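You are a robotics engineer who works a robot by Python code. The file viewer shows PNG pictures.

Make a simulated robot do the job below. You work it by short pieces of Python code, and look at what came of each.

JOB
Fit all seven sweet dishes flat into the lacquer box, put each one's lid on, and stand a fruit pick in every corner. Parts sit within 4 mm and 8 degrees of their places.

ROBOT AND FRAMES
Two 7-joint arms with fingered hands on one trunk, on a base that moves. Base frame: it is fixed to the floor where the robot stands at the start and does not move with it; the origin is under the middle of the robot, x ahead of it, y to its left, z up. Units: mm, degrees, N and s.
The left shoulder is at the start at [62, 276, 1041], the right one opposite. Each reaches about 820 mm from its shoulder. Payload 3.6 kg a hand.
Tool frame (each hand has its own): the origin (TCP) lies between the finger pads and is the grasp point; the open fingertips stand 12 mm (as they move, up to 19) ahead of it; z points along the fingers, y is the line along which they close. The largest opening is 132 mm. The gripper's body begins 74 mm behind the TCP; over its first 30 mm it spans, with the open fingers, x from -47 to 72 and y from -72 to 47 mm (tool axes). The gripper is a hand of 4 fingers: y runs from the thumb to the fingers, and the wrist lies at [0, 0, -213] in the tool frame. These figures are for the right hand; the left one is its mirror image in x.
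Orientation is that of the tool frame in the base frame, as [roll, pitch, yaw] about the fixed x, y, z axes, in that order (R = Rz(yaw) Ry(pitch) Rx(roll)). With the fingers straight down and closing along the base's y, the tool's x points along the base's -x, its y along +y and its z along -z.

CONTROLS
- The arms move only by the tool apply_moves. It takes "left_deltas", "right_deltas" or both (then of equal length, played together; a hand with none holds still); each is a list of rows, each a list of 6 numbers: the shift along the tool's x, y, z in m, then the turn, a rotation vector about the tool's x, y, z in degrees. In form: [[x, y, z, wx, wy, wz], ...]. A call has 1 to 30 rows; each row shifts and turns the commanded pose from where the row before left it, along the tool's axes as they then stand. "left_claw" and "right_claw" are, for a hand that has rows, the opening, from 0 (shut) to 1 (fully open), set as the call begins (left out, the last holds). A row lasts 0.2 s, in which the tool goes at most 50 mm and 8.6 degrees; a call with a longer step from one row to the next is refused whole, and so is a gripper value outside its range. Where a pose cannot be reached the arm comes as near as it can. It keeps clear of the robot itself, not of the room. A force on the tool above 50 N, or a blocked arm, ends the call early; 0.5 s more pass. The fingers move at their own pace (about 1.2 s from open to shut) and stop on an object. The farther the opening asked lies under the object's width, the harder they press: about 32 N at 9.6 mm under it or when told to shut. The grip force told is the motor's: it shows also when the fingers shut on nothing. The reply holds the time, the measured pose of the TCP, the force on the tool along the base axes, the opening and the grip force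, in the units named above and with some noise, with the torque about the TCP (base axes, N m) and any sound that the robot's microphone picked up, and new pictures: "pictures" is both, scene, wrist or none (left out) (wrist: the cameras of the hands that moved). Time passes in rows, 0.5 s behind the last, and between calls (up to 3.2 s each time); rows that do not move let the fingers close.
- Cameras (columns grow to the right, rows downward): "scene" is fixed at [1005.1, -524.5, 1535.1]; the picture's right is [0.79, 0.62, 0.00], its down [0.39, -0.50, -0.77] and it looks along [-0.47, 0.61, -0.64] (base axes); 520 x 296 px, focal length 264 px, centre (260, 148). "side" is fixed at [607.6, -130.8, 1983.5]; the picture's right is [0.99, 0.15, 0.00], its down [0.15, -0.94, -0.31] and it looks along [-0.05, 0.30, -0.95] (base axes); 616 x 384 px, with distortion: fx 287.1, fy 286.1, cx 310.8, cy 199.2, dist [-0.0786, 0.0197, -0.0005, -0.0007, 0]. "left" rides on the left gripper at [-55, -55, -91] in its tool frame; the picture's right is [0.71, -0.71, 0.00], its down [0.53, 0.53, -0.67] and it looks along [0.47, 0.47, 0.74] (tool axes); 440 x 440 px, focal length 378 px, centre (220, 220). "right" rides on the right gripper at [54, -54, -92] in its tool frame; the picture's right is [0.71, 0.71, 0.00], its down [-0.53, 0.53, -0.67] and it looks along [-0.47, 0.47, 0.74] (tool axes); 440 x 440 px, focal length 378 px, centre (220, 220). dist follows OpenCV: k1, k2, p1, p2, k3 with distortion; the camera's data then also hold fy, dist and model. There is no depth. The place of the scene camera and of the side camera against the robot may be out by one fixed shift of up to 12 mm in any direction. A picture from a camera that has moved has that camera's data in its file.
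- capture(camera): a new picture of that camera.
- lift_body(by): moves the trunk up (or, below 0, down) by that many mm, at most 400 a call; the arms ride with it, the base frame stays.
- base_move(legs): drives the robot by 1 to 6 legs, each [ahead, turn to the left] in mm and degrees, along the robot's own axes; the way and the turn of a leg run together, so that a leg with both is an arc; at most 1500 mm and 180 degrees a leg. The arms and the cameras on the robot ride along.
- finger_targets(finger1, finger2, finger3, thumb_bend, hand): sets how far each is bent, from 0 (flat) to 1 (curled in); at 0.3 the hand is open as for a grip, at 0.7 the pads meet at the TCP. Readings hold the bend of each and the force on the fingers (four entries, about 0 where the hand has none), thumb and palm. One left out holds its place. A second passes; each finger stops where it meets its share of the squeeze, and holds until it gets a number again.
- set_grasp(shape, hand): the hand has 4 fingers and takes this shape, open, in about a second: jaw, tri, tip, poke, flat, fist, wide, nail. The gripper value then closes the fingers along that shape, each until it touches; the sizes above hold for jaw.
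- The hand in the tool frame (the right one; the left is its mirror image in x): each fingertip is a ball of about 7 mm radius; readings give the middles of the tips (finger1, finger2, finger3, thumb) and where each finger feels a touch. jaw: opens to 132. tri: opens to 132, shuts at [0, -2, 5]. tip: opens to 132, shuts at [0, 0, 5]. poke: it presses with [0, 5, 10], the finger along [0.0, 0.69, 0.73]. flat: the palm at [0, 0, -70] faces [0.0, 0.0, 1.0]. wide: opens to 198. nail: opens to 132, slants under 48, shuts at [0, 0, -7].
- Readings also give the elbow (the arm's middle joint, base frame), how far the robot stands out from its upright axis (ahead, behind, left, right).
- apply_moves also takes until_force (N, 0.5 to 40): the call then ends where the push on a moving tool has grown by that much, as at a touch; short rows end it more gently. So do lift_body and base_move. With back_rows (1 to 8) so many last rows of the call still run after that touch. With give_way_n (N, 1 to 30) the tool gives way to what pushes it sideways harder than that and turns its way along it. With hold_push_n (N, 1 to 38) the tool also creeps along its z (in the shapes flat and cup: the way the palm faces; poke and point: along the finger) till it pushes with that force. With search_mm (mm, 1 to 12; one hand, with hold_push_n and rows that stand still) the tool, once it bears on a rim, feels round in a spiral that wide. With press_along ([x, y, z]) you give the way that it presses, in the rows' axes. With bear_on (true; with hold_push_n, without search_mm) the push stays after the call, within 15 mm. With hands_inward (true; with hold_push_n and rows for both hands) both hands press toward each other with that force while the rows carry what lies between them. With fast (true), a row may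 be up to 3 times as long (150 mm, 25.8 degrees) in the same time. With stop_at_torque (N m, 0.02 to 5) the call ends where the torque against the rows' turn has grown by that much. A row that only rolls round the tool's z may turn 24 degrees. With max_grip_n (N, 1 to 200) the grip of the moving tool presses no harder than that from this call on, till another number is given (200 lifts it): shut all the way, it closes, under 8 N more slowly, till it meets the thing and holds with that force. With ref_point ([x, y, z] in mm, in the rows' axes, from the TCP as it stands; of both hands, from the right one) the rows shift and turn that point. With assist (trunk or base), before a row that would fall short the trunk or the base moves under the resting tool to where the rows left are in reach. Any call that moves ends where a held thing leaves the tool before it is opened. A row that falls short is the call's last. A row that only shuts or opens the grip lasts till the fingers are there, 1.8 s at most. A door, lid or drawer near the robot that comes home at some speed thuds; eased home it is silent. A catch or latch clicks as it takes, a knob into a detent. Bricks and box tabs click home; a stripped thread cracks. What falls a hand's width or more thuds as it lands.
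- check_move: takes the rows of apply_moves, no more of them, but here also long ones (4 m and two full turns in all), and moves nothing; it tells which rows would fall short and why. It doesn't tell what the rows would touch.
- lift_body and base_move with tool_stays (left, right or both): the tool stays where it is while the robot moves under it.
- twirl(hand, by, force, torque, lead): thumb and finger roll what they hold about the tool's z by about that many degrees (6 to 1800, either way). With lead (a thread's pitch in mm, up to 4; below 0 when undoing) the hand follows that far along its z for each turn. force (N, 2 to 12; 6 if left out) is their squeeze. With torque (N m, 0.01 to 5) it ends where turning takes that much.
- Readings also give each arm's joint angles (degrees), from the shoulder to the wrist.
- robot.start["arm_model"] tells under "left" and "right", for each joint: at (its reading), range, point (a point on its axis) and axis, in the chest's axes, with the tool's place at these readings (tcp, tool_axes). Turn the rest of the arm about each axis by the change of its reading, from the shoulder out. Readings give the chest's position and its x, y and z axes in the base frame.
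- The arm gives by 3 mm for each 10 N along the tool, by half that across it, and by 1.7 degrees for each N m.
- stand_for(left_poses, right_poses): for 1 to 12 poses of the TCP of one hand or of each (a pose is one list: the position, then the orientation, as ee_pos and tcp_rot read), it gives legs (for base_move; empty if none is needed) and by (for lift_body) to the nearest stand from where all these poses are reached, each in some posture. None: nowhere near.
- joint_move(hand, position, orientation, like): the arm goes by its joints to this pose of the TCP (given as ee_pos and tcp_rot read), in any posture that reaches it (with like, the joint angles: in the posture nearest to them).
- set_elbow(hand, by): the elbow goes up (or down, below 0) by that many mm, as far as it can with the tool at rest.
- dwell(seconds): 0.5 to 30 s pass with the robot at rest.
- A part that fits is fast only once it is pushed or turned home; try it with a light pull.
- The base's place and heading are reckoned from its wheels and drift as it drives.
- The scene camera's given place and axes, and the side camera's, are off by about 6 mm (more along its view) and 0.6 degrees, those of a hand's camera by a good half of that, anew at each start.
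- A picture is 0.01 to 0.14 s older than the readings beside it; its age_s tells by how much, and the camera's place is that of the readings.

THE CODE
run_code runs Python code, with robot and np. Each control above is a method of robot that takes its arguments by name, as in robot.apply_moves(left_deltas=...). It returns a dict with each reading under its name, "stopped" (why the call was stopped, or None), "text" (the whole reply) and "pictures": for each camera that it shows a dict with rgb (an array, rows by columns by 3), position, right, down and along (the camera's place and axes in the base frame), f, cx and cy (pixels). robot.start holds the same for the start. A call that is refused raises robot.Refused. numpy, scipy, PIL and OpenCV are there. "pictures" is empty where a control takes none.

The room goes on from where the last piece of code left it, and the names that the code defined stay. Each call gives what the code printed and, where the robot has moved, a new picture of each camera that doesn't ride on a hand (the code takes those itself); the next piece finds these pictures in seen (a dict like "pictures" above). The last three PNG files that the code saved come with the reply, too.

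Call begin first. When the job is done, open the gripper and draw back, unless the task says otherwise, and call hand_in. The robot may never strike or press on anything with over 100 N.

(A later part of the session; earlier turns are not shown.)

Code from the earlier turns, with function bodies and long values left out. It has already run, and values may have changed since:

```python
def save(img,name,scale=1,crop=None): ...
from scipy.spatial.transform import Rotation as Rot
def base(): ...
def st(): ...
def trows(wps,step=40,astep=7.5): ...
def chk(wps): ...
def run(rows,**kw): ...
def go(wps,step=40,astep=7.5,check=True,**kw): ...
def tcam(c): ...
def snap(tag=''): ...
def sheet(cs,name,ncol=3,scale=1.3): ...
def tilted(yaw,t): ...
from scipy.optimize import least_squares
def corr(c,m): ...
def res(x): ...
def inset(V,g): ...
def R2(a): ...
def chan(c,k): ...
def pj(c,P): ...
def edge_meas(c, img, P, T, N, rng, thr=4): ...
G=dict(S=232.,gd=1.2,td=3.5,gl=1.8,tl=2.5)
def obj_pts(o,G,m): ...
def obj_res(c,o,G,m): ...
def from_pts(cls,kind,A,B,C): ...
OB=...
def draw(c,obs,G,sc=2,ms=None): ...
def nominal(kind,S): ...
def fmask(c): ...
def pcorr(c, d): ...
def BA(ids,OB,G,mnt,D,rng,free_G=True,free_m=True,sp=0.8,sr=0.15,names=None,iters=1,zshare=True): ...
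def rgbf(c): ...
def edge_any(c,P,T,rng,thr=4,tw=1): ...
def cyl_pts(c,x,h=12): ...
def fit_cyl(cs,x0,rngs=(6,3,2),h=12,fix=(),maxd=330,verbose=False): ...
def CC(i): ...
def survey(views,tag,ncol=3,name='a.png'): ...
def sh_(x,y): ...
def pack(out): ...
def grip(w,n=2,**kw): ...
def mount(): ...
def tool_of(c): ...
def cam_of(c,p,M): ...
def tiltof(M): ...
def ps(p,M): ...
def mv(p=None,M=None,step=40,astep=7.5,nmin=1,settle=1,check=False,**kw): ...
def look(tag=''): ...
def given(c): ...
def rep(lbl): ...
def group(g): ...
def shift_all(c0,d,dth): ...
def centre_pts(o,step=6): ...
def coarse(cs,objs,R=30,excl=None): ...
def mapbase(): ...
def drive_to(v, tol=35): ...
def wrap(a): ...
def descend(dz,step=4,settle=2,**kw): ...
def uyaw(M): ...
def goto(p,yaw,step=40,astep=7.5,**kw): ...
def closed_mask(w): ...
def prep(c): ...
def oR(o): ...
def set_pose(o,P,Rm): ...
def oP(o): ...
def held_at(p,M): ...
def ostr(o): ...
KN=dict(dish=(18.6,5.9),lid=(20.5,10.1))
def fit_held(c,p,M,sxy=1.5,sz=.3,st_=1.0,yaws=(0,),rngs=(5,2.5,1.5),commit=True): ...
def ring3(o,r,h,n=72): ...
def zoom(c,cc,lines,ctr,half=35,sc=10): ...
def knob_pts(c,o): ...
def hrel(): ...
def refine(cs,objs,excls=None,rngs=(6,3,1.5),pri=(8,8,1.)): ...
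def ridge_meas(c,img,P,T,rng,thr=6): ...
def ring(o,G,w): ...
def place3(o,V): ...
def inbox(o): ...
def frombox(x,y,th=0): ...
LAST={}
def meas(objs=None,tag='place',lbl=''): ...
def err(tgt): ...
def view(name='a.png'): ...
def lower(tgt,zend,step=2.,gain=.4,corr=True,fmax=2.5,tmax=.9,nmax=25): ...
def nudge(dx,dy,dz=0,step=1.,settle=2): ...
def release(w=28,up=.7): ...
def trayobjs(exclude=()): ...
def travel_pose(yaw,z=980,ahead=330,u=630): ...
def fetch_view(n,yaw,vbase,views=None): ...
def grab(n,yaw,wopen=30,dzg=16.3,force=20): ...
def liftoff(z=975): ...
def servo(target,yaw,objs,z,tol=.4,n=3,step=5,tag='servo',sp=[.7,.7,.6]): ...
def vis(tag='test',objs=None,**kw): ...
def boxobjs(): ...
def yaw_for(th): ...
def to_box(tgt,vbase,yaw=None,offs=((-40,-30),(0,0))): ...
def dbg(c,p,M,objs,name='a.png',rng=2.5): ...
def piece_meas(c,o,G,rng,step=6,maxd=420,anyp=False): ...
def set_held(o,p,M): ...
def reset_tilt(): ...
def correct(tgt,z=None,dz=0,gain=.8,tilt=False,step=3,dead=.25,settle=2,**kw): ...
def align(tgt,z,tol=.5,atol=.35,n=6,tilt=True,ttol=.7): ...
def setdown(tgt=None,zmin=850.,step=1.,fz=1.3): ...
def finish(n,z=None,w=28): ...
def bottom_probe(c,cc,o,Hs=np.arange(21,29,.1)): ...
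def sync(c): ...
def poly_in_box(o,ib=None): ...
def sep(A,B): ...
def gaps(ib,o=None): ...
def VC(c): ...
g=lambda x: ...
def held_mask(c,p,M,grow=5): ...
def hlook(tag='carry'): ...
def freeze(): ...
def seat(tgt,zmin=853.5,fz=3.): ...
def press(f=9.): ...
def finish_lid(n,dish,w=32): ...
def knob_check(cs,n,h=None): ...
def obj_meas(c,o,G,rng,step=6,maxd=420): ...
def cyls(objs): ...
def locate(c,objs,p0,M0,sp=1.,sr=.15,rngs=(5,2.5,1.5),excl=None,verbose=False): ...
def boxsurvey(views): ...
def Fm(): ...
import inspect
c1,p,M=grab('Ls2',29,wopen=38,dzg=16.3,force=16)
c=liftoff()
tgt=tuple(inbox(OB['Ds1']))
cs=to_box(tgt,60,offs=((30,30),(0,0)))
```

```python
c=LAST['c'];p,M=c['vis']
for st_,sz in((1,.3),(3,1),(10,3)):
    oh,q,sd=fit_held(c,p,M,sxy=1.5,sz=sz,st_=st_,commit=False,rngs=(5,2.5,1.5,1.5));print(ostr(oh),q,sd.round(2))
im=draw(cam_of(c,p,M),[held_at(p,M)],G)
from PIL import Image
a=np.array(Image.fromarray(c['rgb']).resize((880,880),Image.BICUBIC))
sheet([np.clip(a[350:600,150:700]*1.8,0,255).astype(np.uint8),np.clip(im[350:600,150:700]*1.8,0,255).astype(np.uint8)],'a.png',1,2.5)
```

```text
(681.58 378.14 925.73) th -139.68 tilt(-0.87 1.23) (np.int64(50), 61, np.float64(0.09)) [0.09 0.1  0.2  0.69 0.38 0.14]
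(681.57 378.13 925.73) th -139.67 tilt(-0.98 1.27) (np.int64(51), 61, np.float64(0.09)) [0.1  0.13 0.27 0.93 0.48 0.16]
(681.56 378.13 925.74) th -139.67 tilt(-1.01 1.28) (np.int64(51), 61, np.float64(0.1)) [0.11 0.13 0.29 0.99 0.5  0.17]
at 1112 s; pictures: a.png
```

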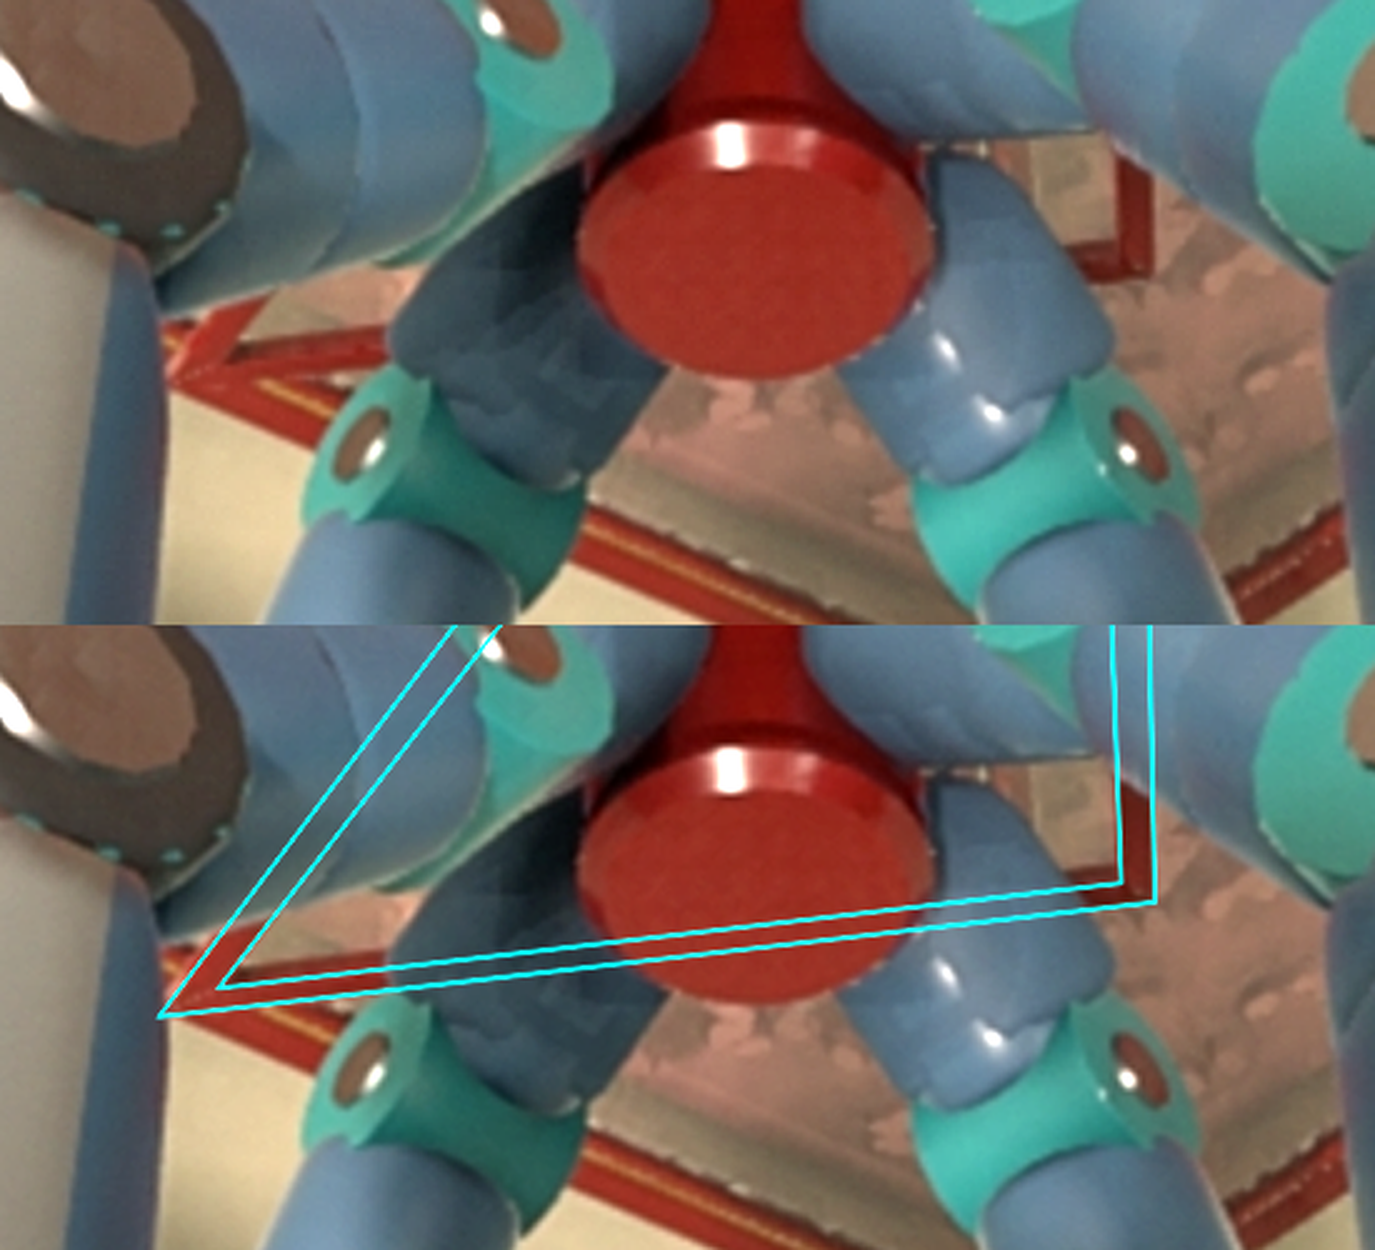

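```python
print(align(tgt,895,tol=1.2,atol=.6,ttol=.6))
print(align(tgt,883,tol=.6,atol=.35,ttol=.5))
c=LAST['c'];save(draw(cam_of(c,*c['vis']),LAST['objs']+[LAST['oh']],G),'a.png',1)
```

```text
#463 box(-1.77 -40.78) th -135.24 z 897.99 tilt(-0.43 0.29) | n 122 sd [0.08 0.07 0.13 0.05] hq (54, 63)| hz 15.73 F [ 1.  -0.8 -1.1]
#464 box(0.16 -40.55) th -135.24 z 894.74 tilt(-0.46 0.35) | n 117 sd [0.1  0.07 0.13 0.05] hq (55, 60)| hz 15.73 F [-0.7  0.4 -0.8]
#465 box(0.29 -39.85) th -135.20 z 895.23 tilt(0.09 -0.11) | n 116 sd [0.1  0.07 0.13 0.05] hq (51, 60)| hz 15.69 F [ 0.6 -0.9 -0.7]
True
#466 box(-0.39 -39.13) th -135.27 z 883.00 tilt(0.06 -0.12) | n 92 sd [0.08 0.06 0.16 0.05] hq (56, 63)| hz 15.66 F [-0.3 -0.5  0.5]
#467 box(1.01 -39.35) th -135.38 z 882.01 tilt(-0.20 -0.14) | n 86 sd [0.08 0.06 0.19 0.05] hq (56, 63)| hz 15.72 F [-0.4  0.4  0.3]
#468 box(-0.14 -39.18) th -135.35 z 883.68 tilt(-0.44 -0.04) | n 88 sd [0.08 0.06 0.14 0.05] hq (55, 62)| hz 15.64 F [-0.6 -0.8 -0.3]
True
at 1120 s; pictures: scene, side, a.png
```

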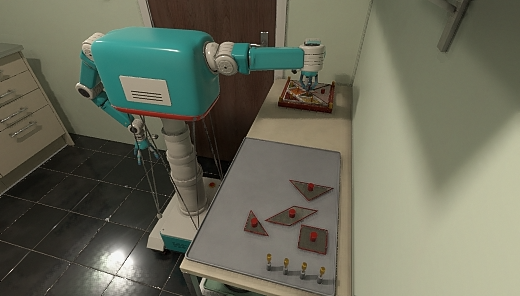

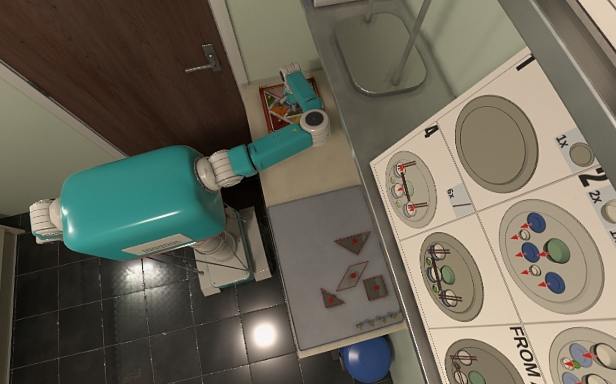

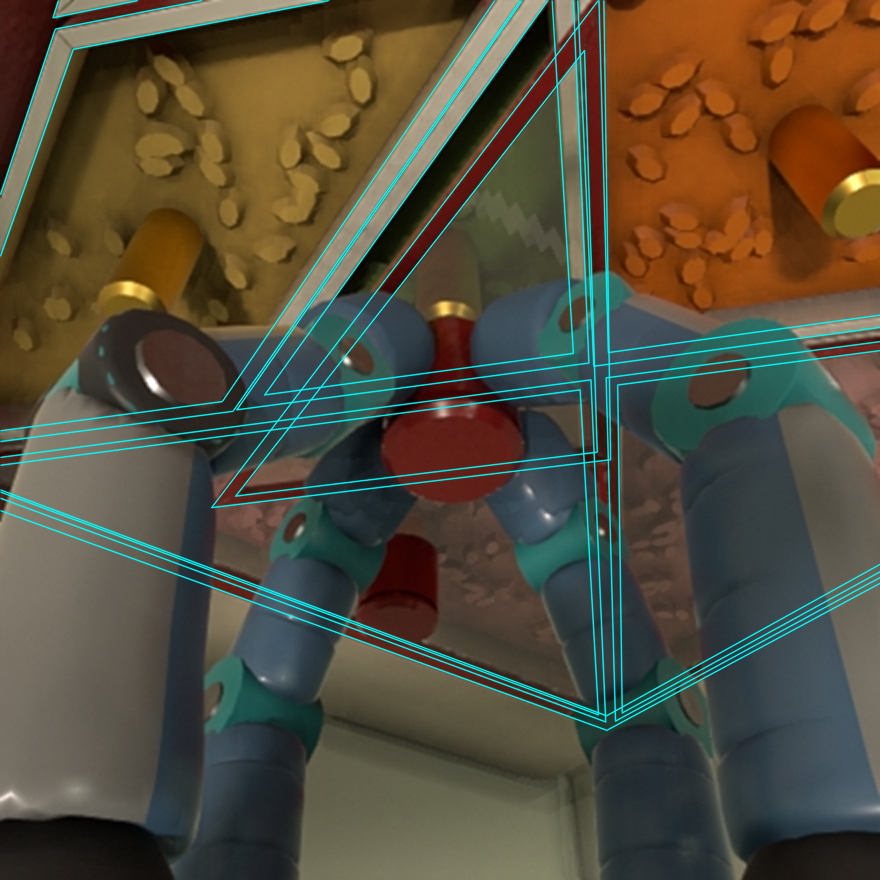

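```python
freeze()
print(lower(tgt,870,step=2.5,tmax=1.3))
print(lower(tgt,861.5,step=3,tmax=1.3))
print(align(tgt,861.5,tol=.45,atol=.3,tilt=False,n=5))
seat(tgt)
c=LAST['c'];save(draw(cam_of(c,*c['vis']),LAST['objs']+[LAST['oh']],G),'a.png',1)
```

```text
#469 box(-0.63 -39.27) th -135.41 z 880.00 tilt(-0.42 0.04) | n 94 sd [0.08 0.06 0.14 0.05] hq (44, 49)| hz 15.61 F [ 0.1  0.4 -0.3]
#470 box(-0.25 -38.83) th -135.42 z 878.38 tilt(-0.44 -0.11) | n 87 sd [0.07 0.06 0.19 0.04] hq (43, 49)| hz 15.61 F [ 0.4 -0.1 -0.6]
#471 box(0.90 -38.47) th -135.41 z 876.28 tilt(-0.33 -0.08) | n 82 sd [0.08 0.07 0.21 0.05] hq (45, 49)| hz 15.62 F [-0.  -0.3 -0.4]
#472 box(0.25 -39.75) th -135.26 z 873.08 tilt(-0.37 -0.04) | n 83 sd [0.07 0.06 0.21 0.05] hq (44, 50)| hz 15.62 F [ 0.7  0.1 -0.4]
#473 box(-0.44 -39.97) th -135.34 z 871.23 tilt(-0.35 -0.10) | n 83 sd [0.07 0.07 0.22 0.05] hq (44, 50)| hz 15.63 F [-0.   0.7 -0.7]
OFF [688.11 371.63 887.8 ] yaw -14.87 tilt [ 1.32 -1.28] wanted [689.98 373.17 883.37] yaw -14.37 tilt [ 1.47 -1.16]
#474 box(0.10 -38.91) th -135.32 z 871.60 tilt(-0.36 0.01) | n 78 sd [0.06 0.07 0.22 0.04] hq (44, 50)| hz 15.63 F [0.3 0.2 0.3]
#475 box(-0.60 -39.39) th -135.30 z 869.46 tilt(-0.33 -0.08) | n 80 sd [0.06 0.07 0.22 0.05] hq (44, 50)| hz 15.62 F [ 0.2 -0.3  0.6]
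depth
#476 box(-0.24 -39.45) th -135.27 z 865.52 tilt(-0.31 -0.03) | n 74 sd [0.06 0.06 0.2  0.05] hq (45, 50)| hz 15.62 F [-0.4  0.2 -0.6]
#477 box(0.49 -39.31) th -135.29 z 863.08 tilt(-0.30 0.09) | n 81 sd [0.06 0.07 0.22 0.05] hq (37, 46)| hz 15.64 F [-0.6  0.5 -0.4]
#478 box(-0.11 -39.56) th -135.30 z 861.20 tilt(-0.37 0.01) | n 81 sd [0.05 0.07 0.23 0.04] hq (37, 46)| hz 15.63 F [-0.4  0.9 -0.1]
depth
#479 box(0.59 -38.44) th -135.29 z 861.06 tilt(-0.39 -0.07) | n 78 sd [0.06 0.07 0.23 0.05] hq (46, 50)| hz 15.63 F [ 0.1 -0.3 -0.4]
#480 box(0.49 -38.50) th -135.30 z 860.94 tilt(-0.40 -0.05) | n 79 sd [0.06 0.07 0.23 0.05] hq (44, 50)| hz 15.63 F [ 0.1 -0.   0.1]
#481 box(-0.14 -39.50) th -135.31 z 861.03 tilt(-0.33 -0.05) | n 78 sd [0.06 0.07 0.23 0.05] hq (38, 48)| hz 15.63 F [-0.   0.7  0.3]
#482 box(0.75 -39.89) th -135.32 z 860.28 tilt(-0.38 -0.12) | n 64 sd [0.06 0.08 0.23 0.04] hq (43, 49)| hz 15.66 F [0.  0.3 0.5]
#483 box(-0.06 -39.45) th -135.22 z 861.73 tilt(-0.31 -0.05) | n 77 sd [0.06 0.07 0.23 0.05] hq (37, 46)| hz 15.63 F [-0.5  1.  -1. ]
True
#484 box(-1.69 -40.62) th -135.40 z 861.31 tilt(-0.42 -0.22) | n 57 sd [0.08 0.1  0.24 0.06] hq (47, 50)| hz 15.64 F [ 0.2 -0.1 -1. ]
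#485 box(-0.44 -38.89) th -135.33 z 860.39 tilt(-0.42 -0.07) | n 79 sd [0.06 0.07 0.23 0.05] hq (46, 50)| hz 15.63 F [-0.1 -0.8 -0.3]
#486 box(-0.27 -38.60) th -135.31 z 859.08 tilt(-0.41 -0.01) | n 77 sd [0.06 0.07 0.23 0.05] hq (47, 50)| hz 15.63 F [-0.2 -0.1 -0.4]
#487 box(-0.22 -38.24) th -135.30 z 858.15 tilt(-0.52 -0.14) | n 81 sd [0.05 0.06 0.17 0.04] hq (47, 50)| hz 15.64 F [-0.4 -0.8 -0.6]
#488 box(-2.06 -40.02) th -135.28 z 858.69 tilt(-0.49 -0.03) | n 44 sd [0.07 0.08 0.24 0.07] hq (47, 50)| hz 15.64 F [-0.1 -0.9 -1. ]
#489 box(0.09 -38.44) th -135.55 z 856.40 tilt(-0.50 -0.02) | n 80 sd [0.05 0.06 0.18 0.04] hq (45, 50)| hz 15.60 F [0.3 0.6 1.6]
#490 box(0.10 -38.45) th -135.57 z 856.22 tilt(-0.44 -0.04) | n 81 sd [0.05 0.06 0.18 0.04] hq (40, 49)| hz 15.61 F [-0.3  0.7  3.3]
at 1149 s; pictures: scene, side, a.png
```

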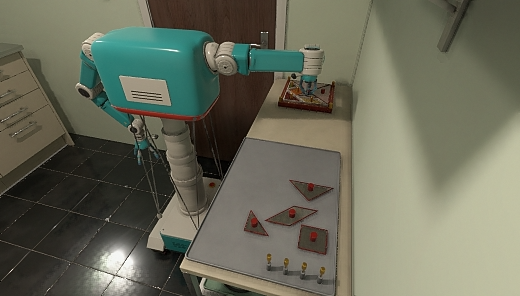

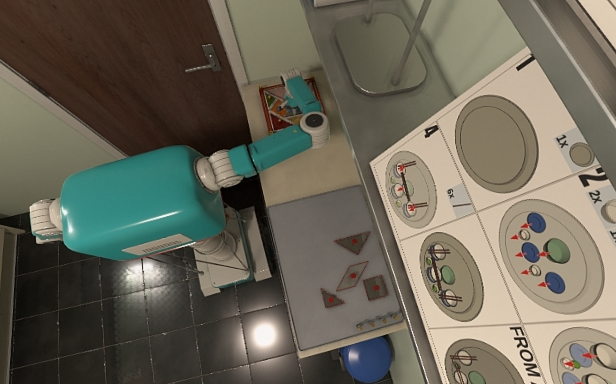

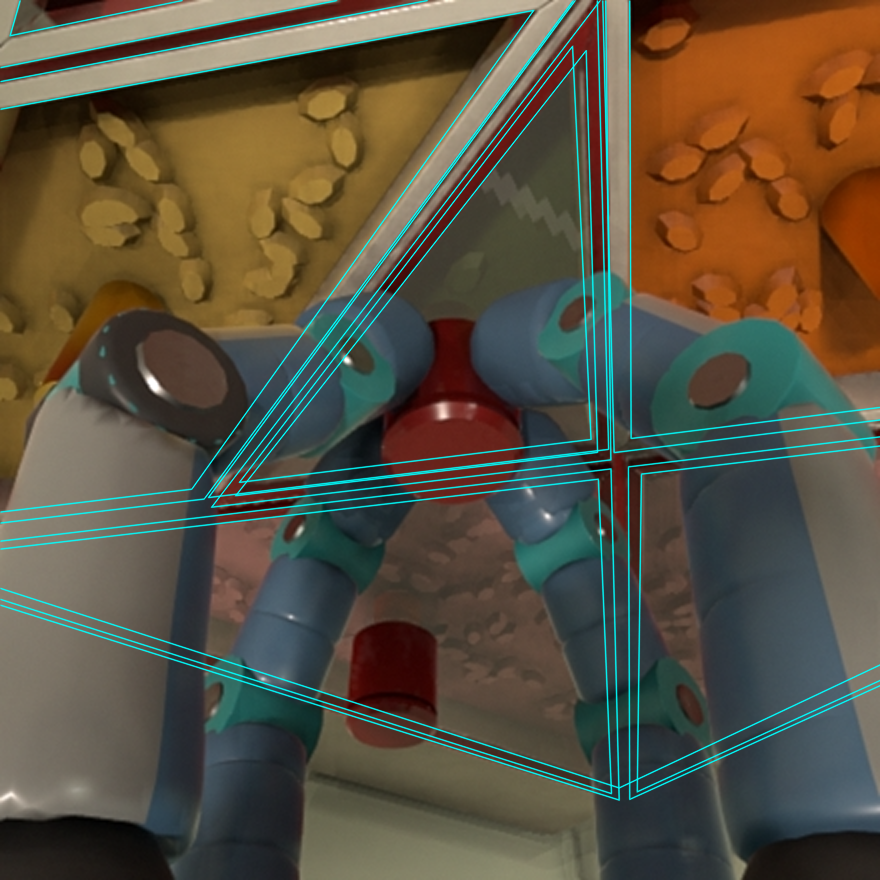

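```python
press()
def done_lid(l,d_,w=30):
    finish_lid(l,d_,w=w);print(inbox(OB[l]),inbox(OB[d_]))
    d=OB[d_];sym={'Lq':90,'Lp':180}.get(l,360);dd=(d['th']-OB[l]['th']+sym/2)%sym-sym/2
    OB[l].update(x=d['x'],y=d['y'],th=OB[l]['th']+dd)
done_lid('Ls2','Ds1',30)
cs=boxsurvey([(-10,-30,-15),(-20,-40,60),(0,-50,-80)]);sync(cs[-1])
```

```text
pressed #491 box(0.20 -38.21) th -135.54 z 855.66 tilt(-0.26 -0.18) | n 80 sd [0.06 0.06 0.18 0.04] hq (37, 44)| hz 15.62 F [0.5 0.2 8. ]
eased #492 box(-2.33 -40.84) th -135.52 z 856.86 tilt(-0.30 -0.09) | n 57 sd [0.06 0.08 0.23 0.07] hq (34, 43)| hz 15.64 F [-1.   1.   1.2]
released 29.3 [0.0, 0.0, 0.0, 0.0, 0.1, 0.1] [-0.2  0.4 -0.3]
[  -2.32643542  -40.84191168 -135.52209676] [   0.23527124  -39.21521159 -135.17242487]
refine [-0.35 -0.78  0.04] sd [0.33 0.33 0.05] pts [(401, 433), (458, 490), (348, 350)] max corr [1.17 0.68 0.31 0.06 0.08 0.04]
La knob off [-0.02  0.16] base z 856.25 views 3
Lb knob off [-0.02 -0.25] base z 856.07 views 2
Dm knob off [ 1.8 -0.9] base z 856.85 views 1
Dp knob off [0.45 0.04] base z 852.79 views 2
Dq knob off [ 0.49 -0.08] base z 853.31 views 2
Ds2 knob off [ 0.76 -1.22] base z 855.18 views 1
Ls2 knob off [-0.86  0.09] base z 856.72 views 3
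at 1172 s; pictures: scene, side, a.png
```

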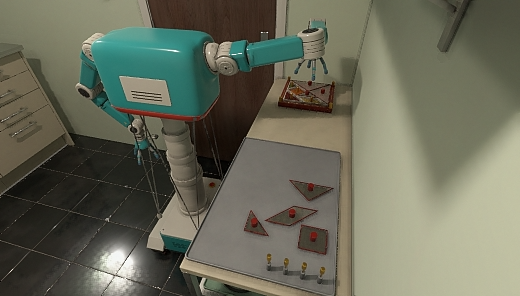

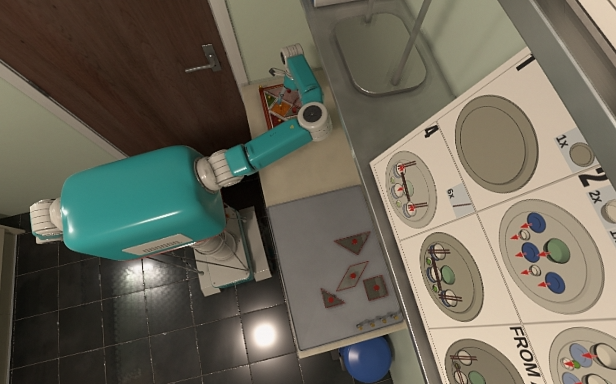

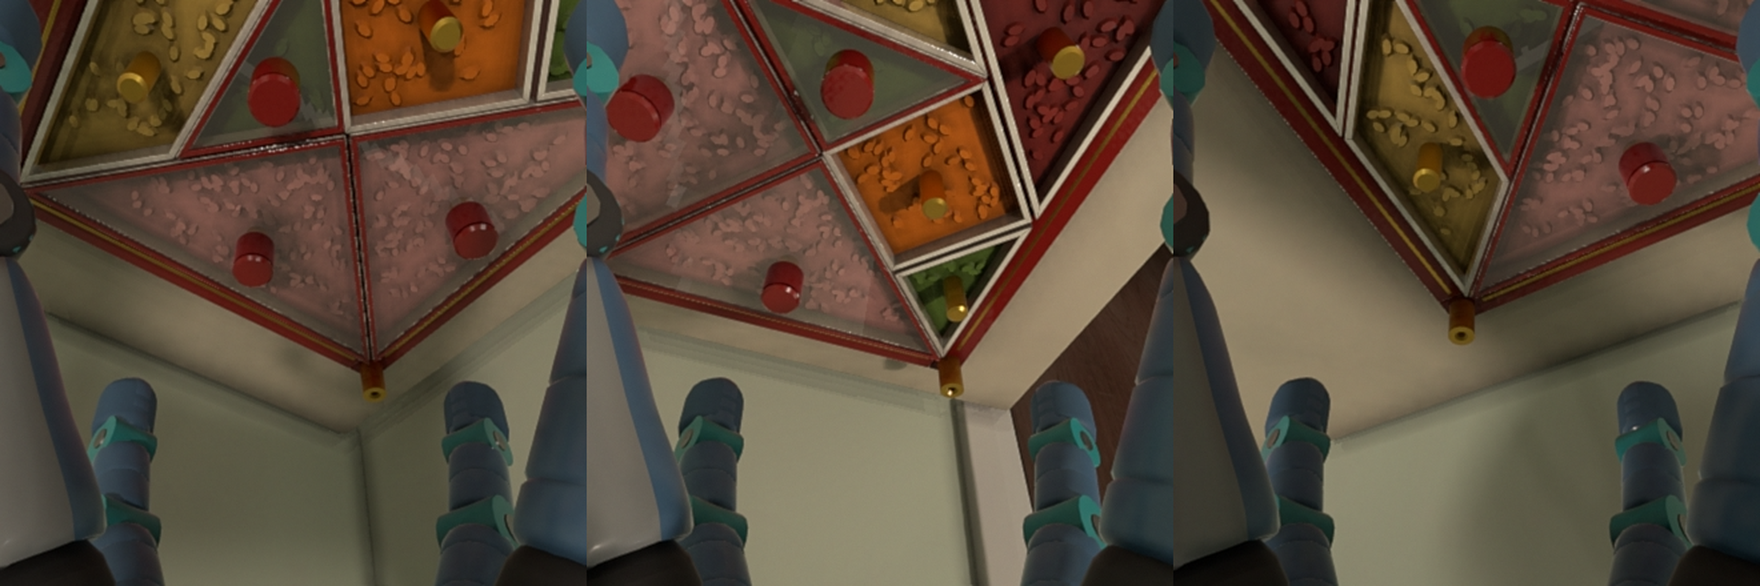

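```python
print(G,KN)
def fit6(cc,o,rngs=(4,2,1.5),knob=True,pri=(3,3,3,4,4,3)):
    o0=dict(o);o0.pop('on',None);R0=oR(o0);d=np.zeros(6)
    def mk(d): return set_pose(o0,oP(o0)+d[:3],Rot.from_rotvec(d[3:],degrees=True).as_matrix()@R0)
    for rng in rngs:
        oo=mk(d);oo['on']=o.get('on');ms=[];ks=[]
        for c in cc:
            m=obj_meas(c,oo,G,rng,step=2)
            if m is not None: ms.append((c,m))
            if knob:
                Pk,Tk=knob_pts(c,oo);qk,nk,ok,b=edge_any(c,Pk@oR(oo).T+oP(oo),Tk@oR(oo).T,rng,thr=6,tw=0)
                if ok.sum()>4: ks.append((c,Pk[ok],qk[ok],nk[ok]))
        fs=max(.3,rng/4)
        def raw(d):
            o_=mk(d);return np.concatenate([obj_res(c,o_,G,m)/.6 for c,m in ms]+[((pj(c,Pk@oR(o_).T+oP(o_))-qk)*nk).sum(1)/1.2 for c,Pk,qk,nk in ks])
        def f(d):
            r=raw(d);return np.r_[np.sign(r)*fs*np.sqrt(np.log1p((r/fs)**2)),d/np.array(pri)]
        s=least_squares(f,d);d=s.x
    r=raw(d);return mk(d),d,np.sqrt(np.diag(np.linalg.inv(s.jac.T@s.jac))),(int((abs(r)<1).sum()),len(r))
o=OB['Ls2'];cs2=[]
for y in (-90,-15,60,130):
    a=np.radians(y+225);goto([o['x']+8*np.cos(a),o['y']+8*np.sin(a),935],y);c=look('box');c['vis']=locate(c,[x for x in boxobjs() if x['name']!='Ls2'],*given(c),sp=.7,sr=.08)[:2];cs2.append(c)
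sync(cs2[-1])
oo,d,sd,q=fit6([VC(c) for c in cs2],o);print(ostr(oo),d.round(2),sd.round(2),q)
sheet([c['rgb'] for c in cs2],'a.png',2,2)
```

```text
{'S': np.float64(231.44086367187776), 'gd': np.float64(0.5979772285466064), 'td': np.float64(3.1950469838710274), 'gl': np.float64(1.0500925322827037), 'tl': np.float64(2.4237741398994164), 'bo': 274.15, 'bg': 253.1, 'bgz': 1.2} {'dish': (18.55, 6.0), 'lid': (20.25, 10.28)}
(687.77 370.76 856.54) th -140.36 tilt(0.00 0.00) [-1.09  0.23  0.34  0.    0.   -0.18] [0.05 0.03 0.08 4.   4.   0.06] (204, 208)
at 1180 s; pictures: scene, side, a.png
```

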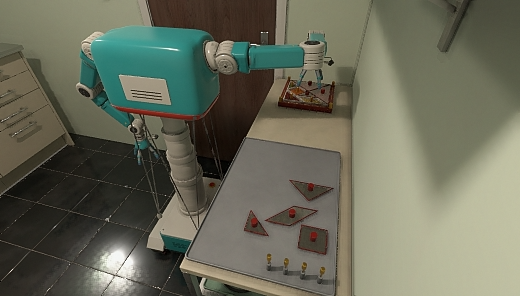

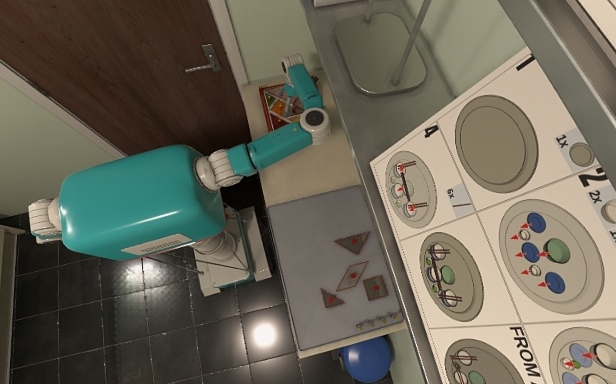

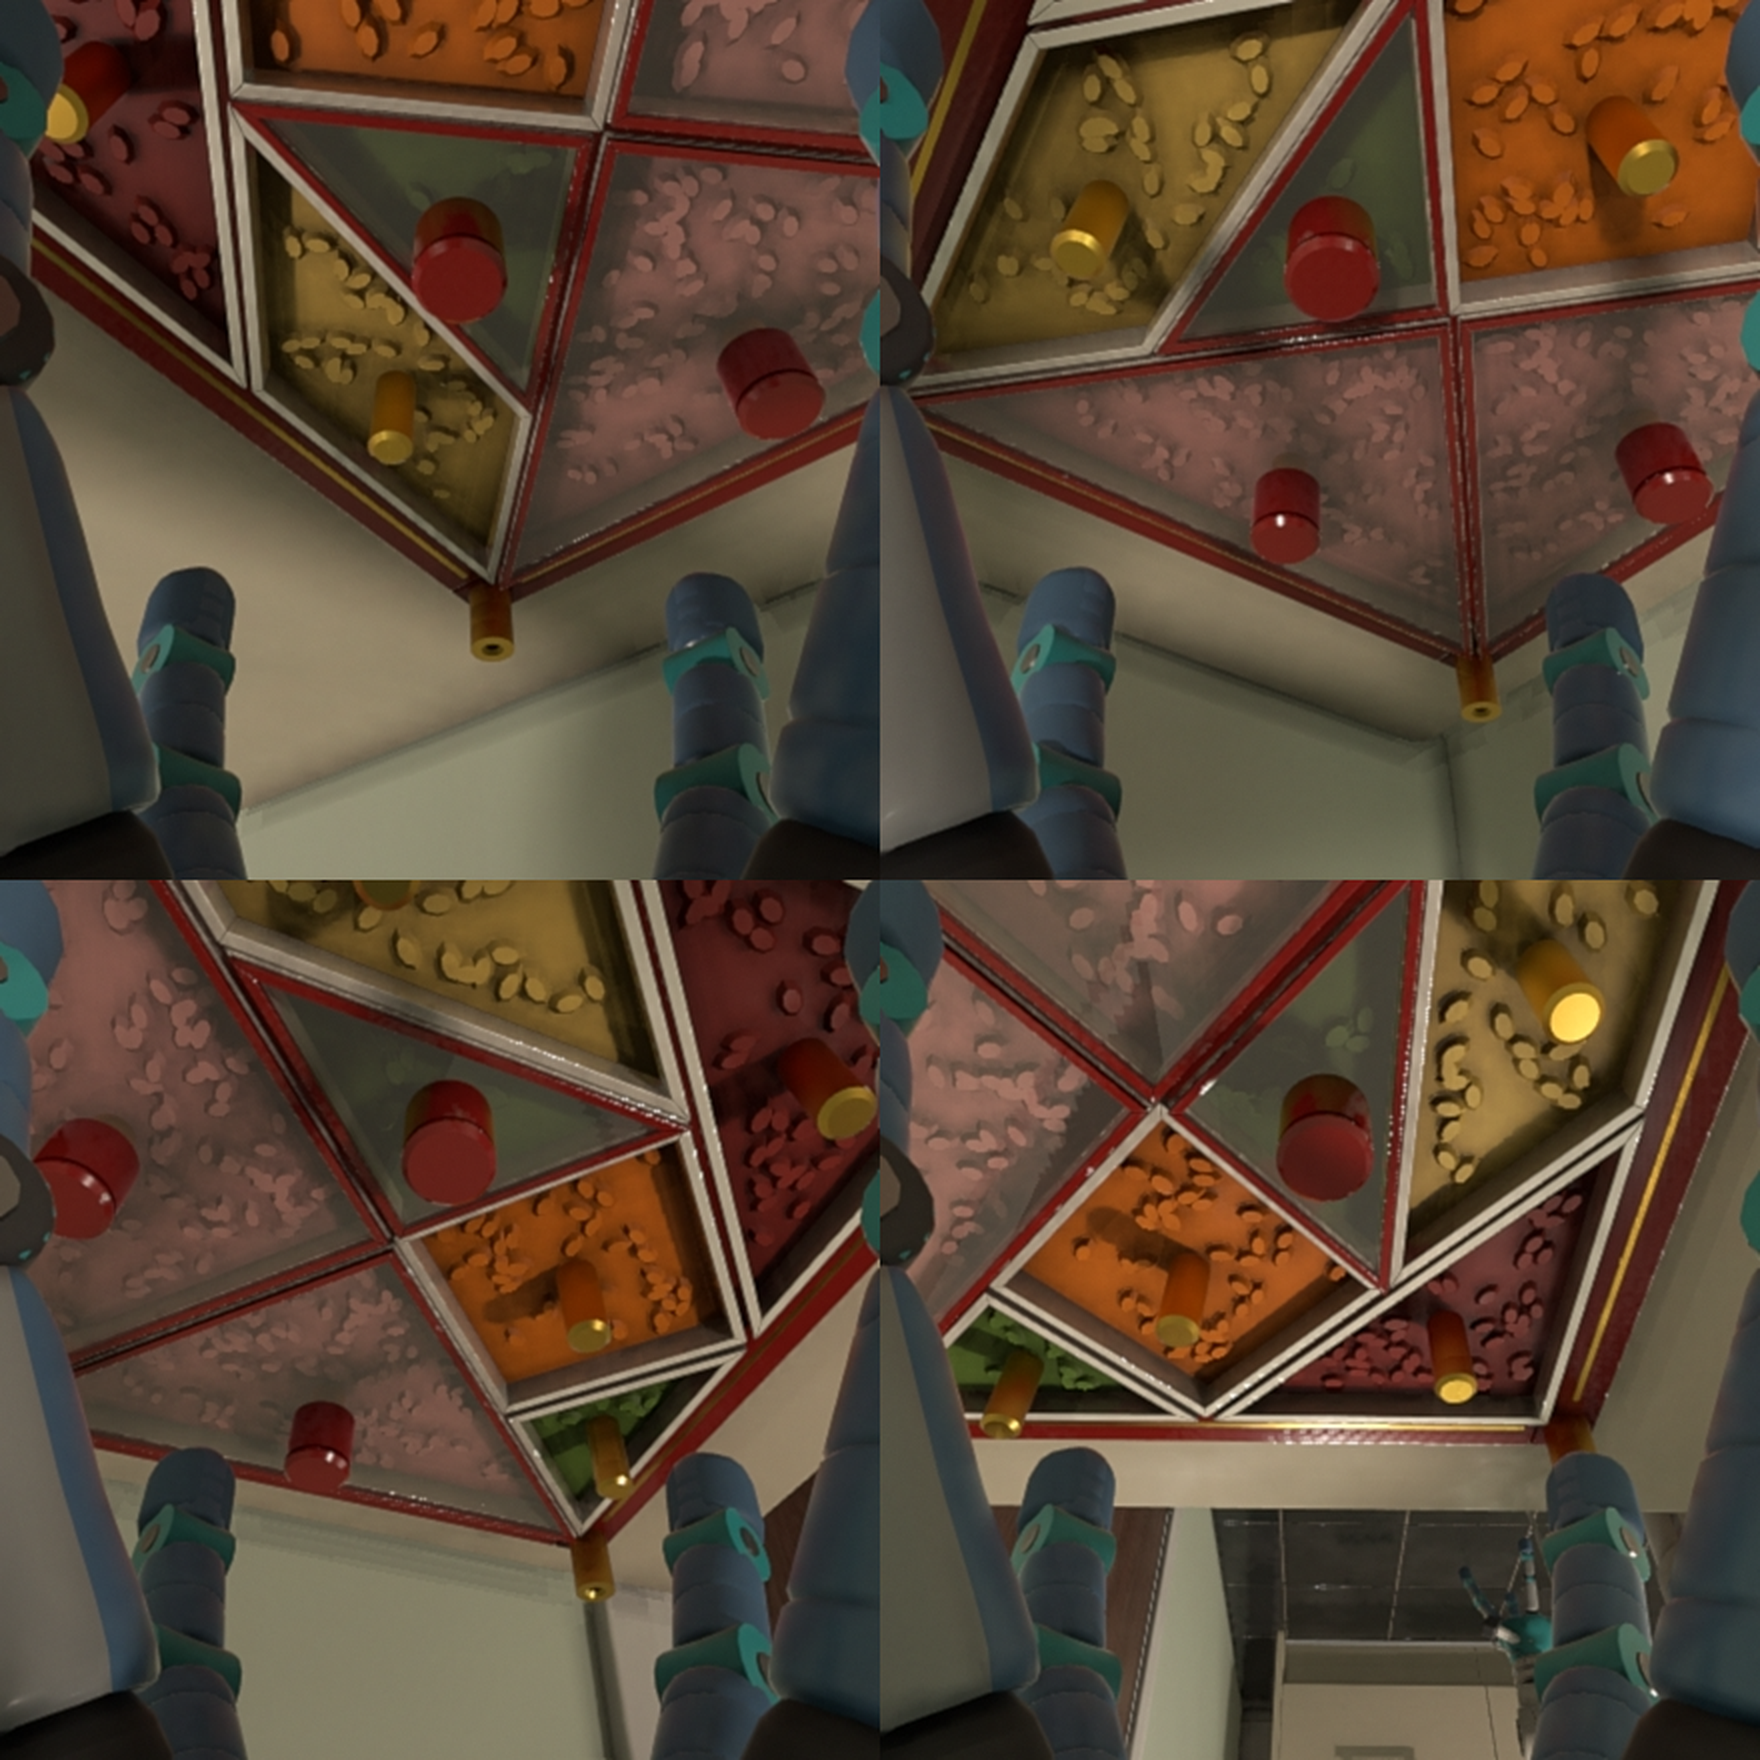

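```python
o2=dict(o);o2['held']=True
oo,d,sd,q=fit6([VC(c) for c in cs2],o2);print(ostr(oo),d.round(2),sd.round(2),q)
print(place3(oo,ring(oo,G,0)).round(2))
for n in('La','Lb'):
    o2=dict(OB[n]);o2['held']=True
    oo,d,sd,q=fit6([VC(c) for c in cs2+cs],o2);print(n,ostr(oo),d.round(2),sd.round(2),q);print(place3(oo,ring(oo,G,0))[:,2].round(2))
```

```text
(687.77 370.76 856.54) th -140.36 tilt(0.00 0.00) [-1.09  0.23  0.34  0.    0.   -0.18] [0.05 0.03 0.08 4.   4.   0.06] (204, 208)
[[691.23 407.69 856.54]
 [630.98 357.77 856.54]
 [741.15 347.43 856.54]]
La (769.28 402.90 856.48) th -50.27 tilt(0.00 0.00) [-0.18  0.08  0.28  0.    0.   -0.17] [0.07 0.04 0.12 4.   4.   0.03] (492, 496)
[856.48 856.48 856.48]
Lb (698.65 487.66 856.05) th 40.04 tilt(0.00 0.00) [ 0.    0.25 -0.15  0.    0.    0.06] [0.03 0.06 0.1  4.   4.   0.03] (556, 558)
[856.05 856.05 856.05]
at 1180 s; pictures: none, as the robot has not moved
```

```python
def flatcheck(n,cs_):
    o2=dict(OB[n]);o2['tx']=.01;o2['ty']=.01
    oo,d,sd,q=fit6([VC(c) for c in cs_],o2);print(n,ostr(oo),'d',d.round(2),'sd',sd.round(2),q,'corner z',place3(oo,ring(oo,G,0))[:,2].round(2));return oo
for n in('Ls2','La','Lb'): flatcheck(n,cs2+cs)
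```

```text
Ls2 (687.80 370.68 856.49) th -140.34 tilt(-0.53 -0.02) d [-1.05  0.15  0.29 -0.54 -0.03 -0.16] sd [0.08 0.04 0.08 0.38 0.25 0.07] (321, 324) corner z [856.15 856.59 856.72]
La (769.32 402.86 856.38) th -50.32 tilt(-0.17 0.02) d [-0.15  0.03  0.18 -0.18  0.01 -0.21] sd [0.08 0.06 0.22 0.21 0.23 0.07] (491, 493) corner z [856.38 856.71 856.05]
Lb (698.63 487.66 855.97) th 40.04 tilt(-0.14 0.06) d [-0.02  0.25 -0.23 -0.15  0.05  0.07] sd [0.08 0.08 0.17 0.12 0.18 0.05] (558, 559) corner z [856.16 855.78 855.96]
at 1180 s; pictures: none, as the robot has not moved
```

```python
def adopt(l,oo):
    OB[l].update(x=oo['x'],y=oo['y'],th=oo['th'])
adopt('Ls2',flatcheck('Ls2',cs2+cs))
cs=fetch_view('Lp',10,-700,views=(60,0));sync(cs[-1])
print(ostr(OB['Lp']),base(),mapbase())
sheet([draw(VC(c),trayobjs(),G) for c in cs],'a.png',2,.8)
```

```text
Ls2 (687.80 370.68 856.49) th -140.34 tilt(-0.53 -0.02) d [-1.05  0.15  0.29 -0.54 -0.03 -0.16] sd [0.08 0.04 0.08 0.38 0.25 0.07] (321, 324) corner z [856.15 856.59 856.72]
base [  46.3 -680.3   86.5] map [  68.4 -695.5   90.6]
coarse [-3.5  1. ] 0 score 4993 next 1554
refine [ 0.23  0.67 -0.18] sd [0.41 0.4  0.06] pts [(186, 192), (177, 181)] max corr [0.51 0.45 0.48 0.03 0.02 0.02]
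(667.01 -384.01 830.14) th 40.02 tilt(0.00 0.00) [  46.23725503 -680.15830969   86.5       ] [  72.76732398 -698.72548043   90.77911061]
at 1193 s; pictures: scene, side, a.png
```

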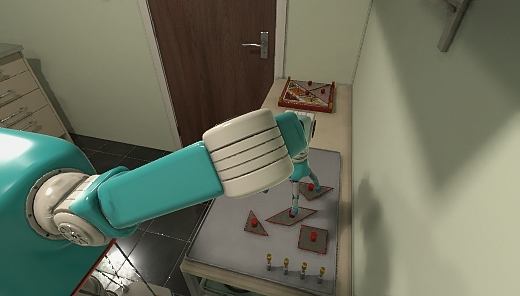

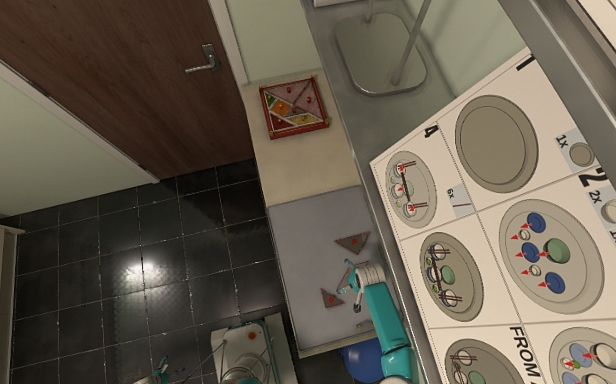

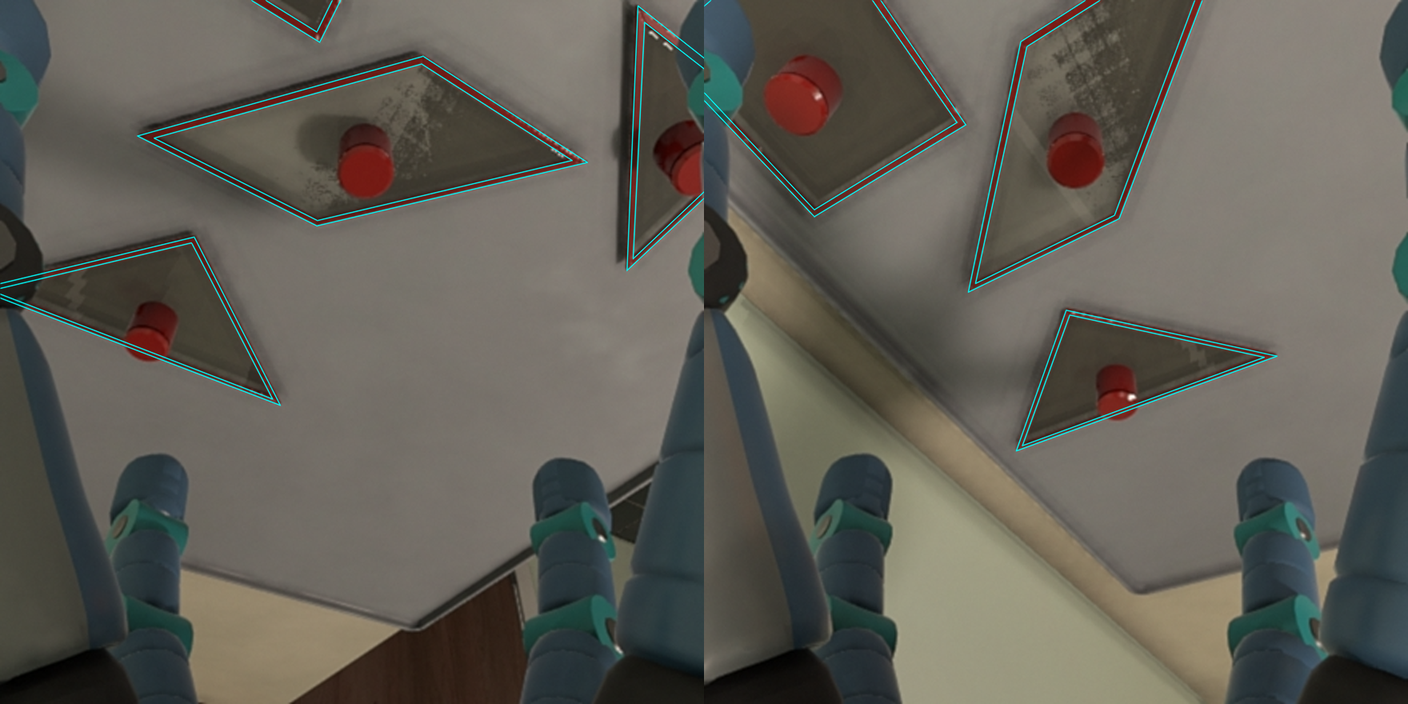

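```python
c1,p,M=grab('Lp',20,wopen=38,dzg=16.3,force=16)
c=liftoff();sync(c)
sheet([draw(cam_of(c1,p,M),[held_at(p,M)],G),draw(cam_of(c,*given(c)),[held_at(*given(c))],G)],'a.png',2,.8)
```

```text
servo 502 [ 664.36 -384.27  876.82] yaw 19.81 tilt [0.1  0.18] err [ 2.66  0.26 -2.38] n 93 [0.09 0.06 0.12]
  servo 503 [ 667.14 -384.68  875.05] yaw 19.86 tilt [0.12 0.25] err [-0.13  0.67 -0.61] n 99 [0.09 0.06 0.12]
  servo 504 [ 667.86 -386.29  845.65] yaw 19.84 tilt [0.1  0.22] err [-1.37  3.15  0.79] n 102 [0.07 0.05 0.09]
  servo 505 [ 668.56 -383.75  846.15] yaw 19.84 tilt [0.07 0.18] err [-2.07  0.61  0.29] n 97 [0.07 0.05 0.09]
  servo 506 [ 666.48 -382.7   846.34] yaw 19.87 tilt [0.08 0.23] err [ 0.01 -0.44  0.1 ] n 94 [0.07 0.05 0.08]
t 1203.1 p [ 667.1 -382.1  846. ] yaw 19.8 tilt [0.1 0.1] F [ 0.7  0.2 -0.1] w 38.7 g 0.1 q [  4  92 -22  93  91 -71 -19] elb [ 640. -654. 1154.] stop None
grip 16.0 [10.7, 9.5, 10.1, 0.0, 9.3, 0.0] [[14.3, 0.4, 4.6], [0.1, 14.5, 5.6], [-14.8, 0.0, 5.7], [0.0, -13.9, 4.9]]
(666.45 -381.99 830.64) th 41.29 tilt(0.04 -0.37) (np.int64(72), 79, np.float64(0.03)) (0.27 0.63 -15.70) th 21.42 tilt(-0.24 -0.55)
lifted (0.35 0.63 -15.69) th 21.52 tilt(-0.23 -1.07) (np.int64(73), 79, np.float64(0.05)) [-0.1 -0.2  0.4]
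up (0.40 0.58 -15.62) th 21.78 tilt(-0.18 -1.06) (np.int64(76), 81, np.float64(0.02)) [-0.9  0.4 -0.8]
at 1211 s; pictures: scene, side, a.png
```

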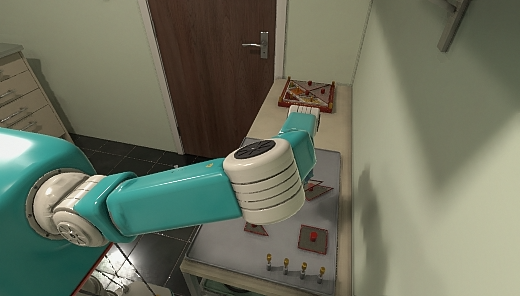

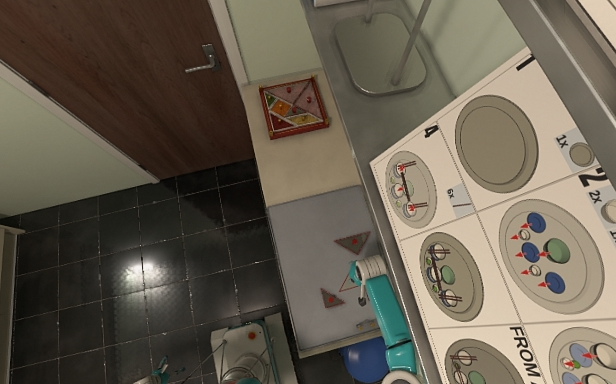

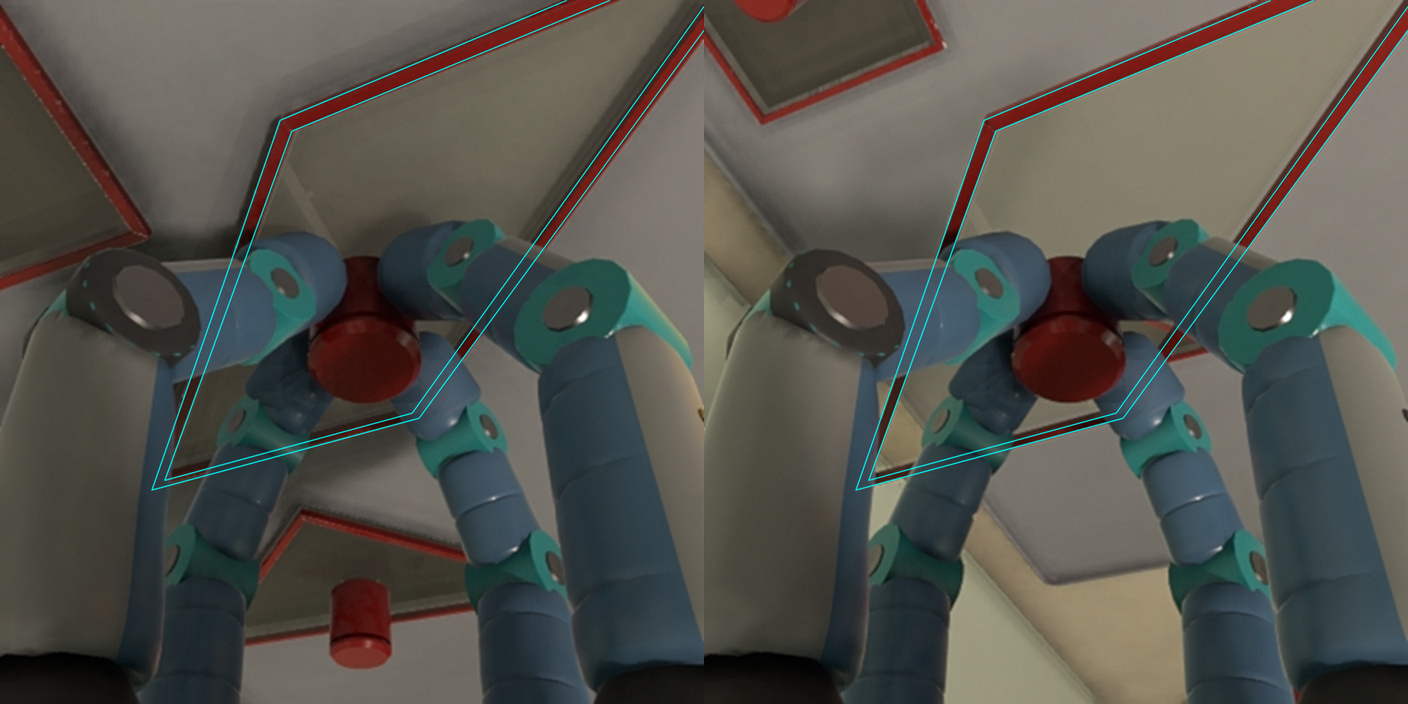

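```python
tgt=tuple(inbox(OB['Dp']));print(tgt)
cs=to_box(tgt,20,offs=((10,40),(0,0)));sync(cs[-1])
meas()
print(align(tgt,895,tol=1.2,atol=.6,ttol=.6))
print(align(tgt,883,tol=.6,atol=.35,ttol=.5))
c=LAST['c'];save(draw(cam_of(c,*c['vis']),LAST['objs']+[LAST['oh']],G),'a.png',1)
```

```text
(np.float64(28.662409110133503), np.float64(-86.76175379883328), np.float64(-0.35416342530592715))
turned (0.41 0.56 -15.47) th 22.23 tilt(0.03 -0.79) (np.int64(82), 86, np.float64(0.04))
t 1214.7 p [ 630.2 -361.3  973.6] yaw -27.1 tilt [-0.1  0.2] F [-0.4  0.1  0. ] w 16.3 g 11.5 q [ 11 101 -14  99 100 -84  34] elb [ 636. -650. 1213.] stop None
base [86.7 -5.5 86. ] map [ 62.8 -23.   90.3]
(0.93 0.65 -15.50) th 22.60 tilt(0.13 -0.92) (np.int64(85), 92, np.float64(0.1))
coarse [3. 0.] -0.7 score 2191 next 1483
refine [ 0.99 -0.68  0.47] sd [0.41 0.4  0.08] pts [(120, 134), (97, 118)] max corr [0.1  0.57 0.7  0.02 0.04 0.01]
t 1223.1 p [713.  321.9 942. ] yaw -27.4 tilt [-0.   0.1] F [ 0.6 -0.2 -0.5] w 16.9 g 11.4 q [ 17  92 -18  90  93 -87  27] elb [ 681.   30. 1172.] stop None
#513 box(26.62 -87.03) th 0.61 z 927.81 tilt(-0.38 -0.73) | n 138 sd [0.14 0.11 0.13 0.05] hq (84, 92)| hz 15.52 F [ 0.6 -0.2 -0.5]
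#514 box(28.28 -85.45) th 0.12 z 895.13 tilt(-0.33 -0.07) | n 100 sd [0.1  0.08 0.12 0.06] hq (73, 92)| hz 15.56 F [-0.2 -0.2 -0.3]
#515 box(28.62 -86.01) th 0.11 z 895.37 tilt(-0.35 -0.12) | n 113 sd [0.09 0.08 0.11 0.06] hq (76, 92)| hz 15.58 F [-0.3  0.1 -0.1]
True
#516 box(27.98 -86.95) th 0.08 z 882.61 tilt(-0.16 -0.23) | n 91 sd [0.08 0.07 0.11 0.06] hq (75, 92)| hz 15.52 F [ 0.   0.1 -0.1]
#517 box(28.14 -86.29) th -0.40 z 883.06 tilt(-0.27 -0.28) | n 90 sd [0.08 0.07 0.11 0.06] hq (75, 92)| hz 15.56 F [ 1.1 -0.3 -0.7]
#518 box(28.24 -86.59) th -0.60 z 883.21 tilt(0.42 0.33) | n 89 sd [0.08 0.07 0.11 0.06] hq (75, 88)| hz 15.54 F [-0.5  0.6  0. ]
#519 box(28.70 -86.70) th -0.33 z 882.93 tilt(-0.21 0.11) | n 94 sd [0.08 0.07 0.11 0.06] hq (72, 92)| hz 15.50 F [ 0.1 -1.1  0. ]
True
at 1231 s; pictures: scene, side, b.png, a.png
```

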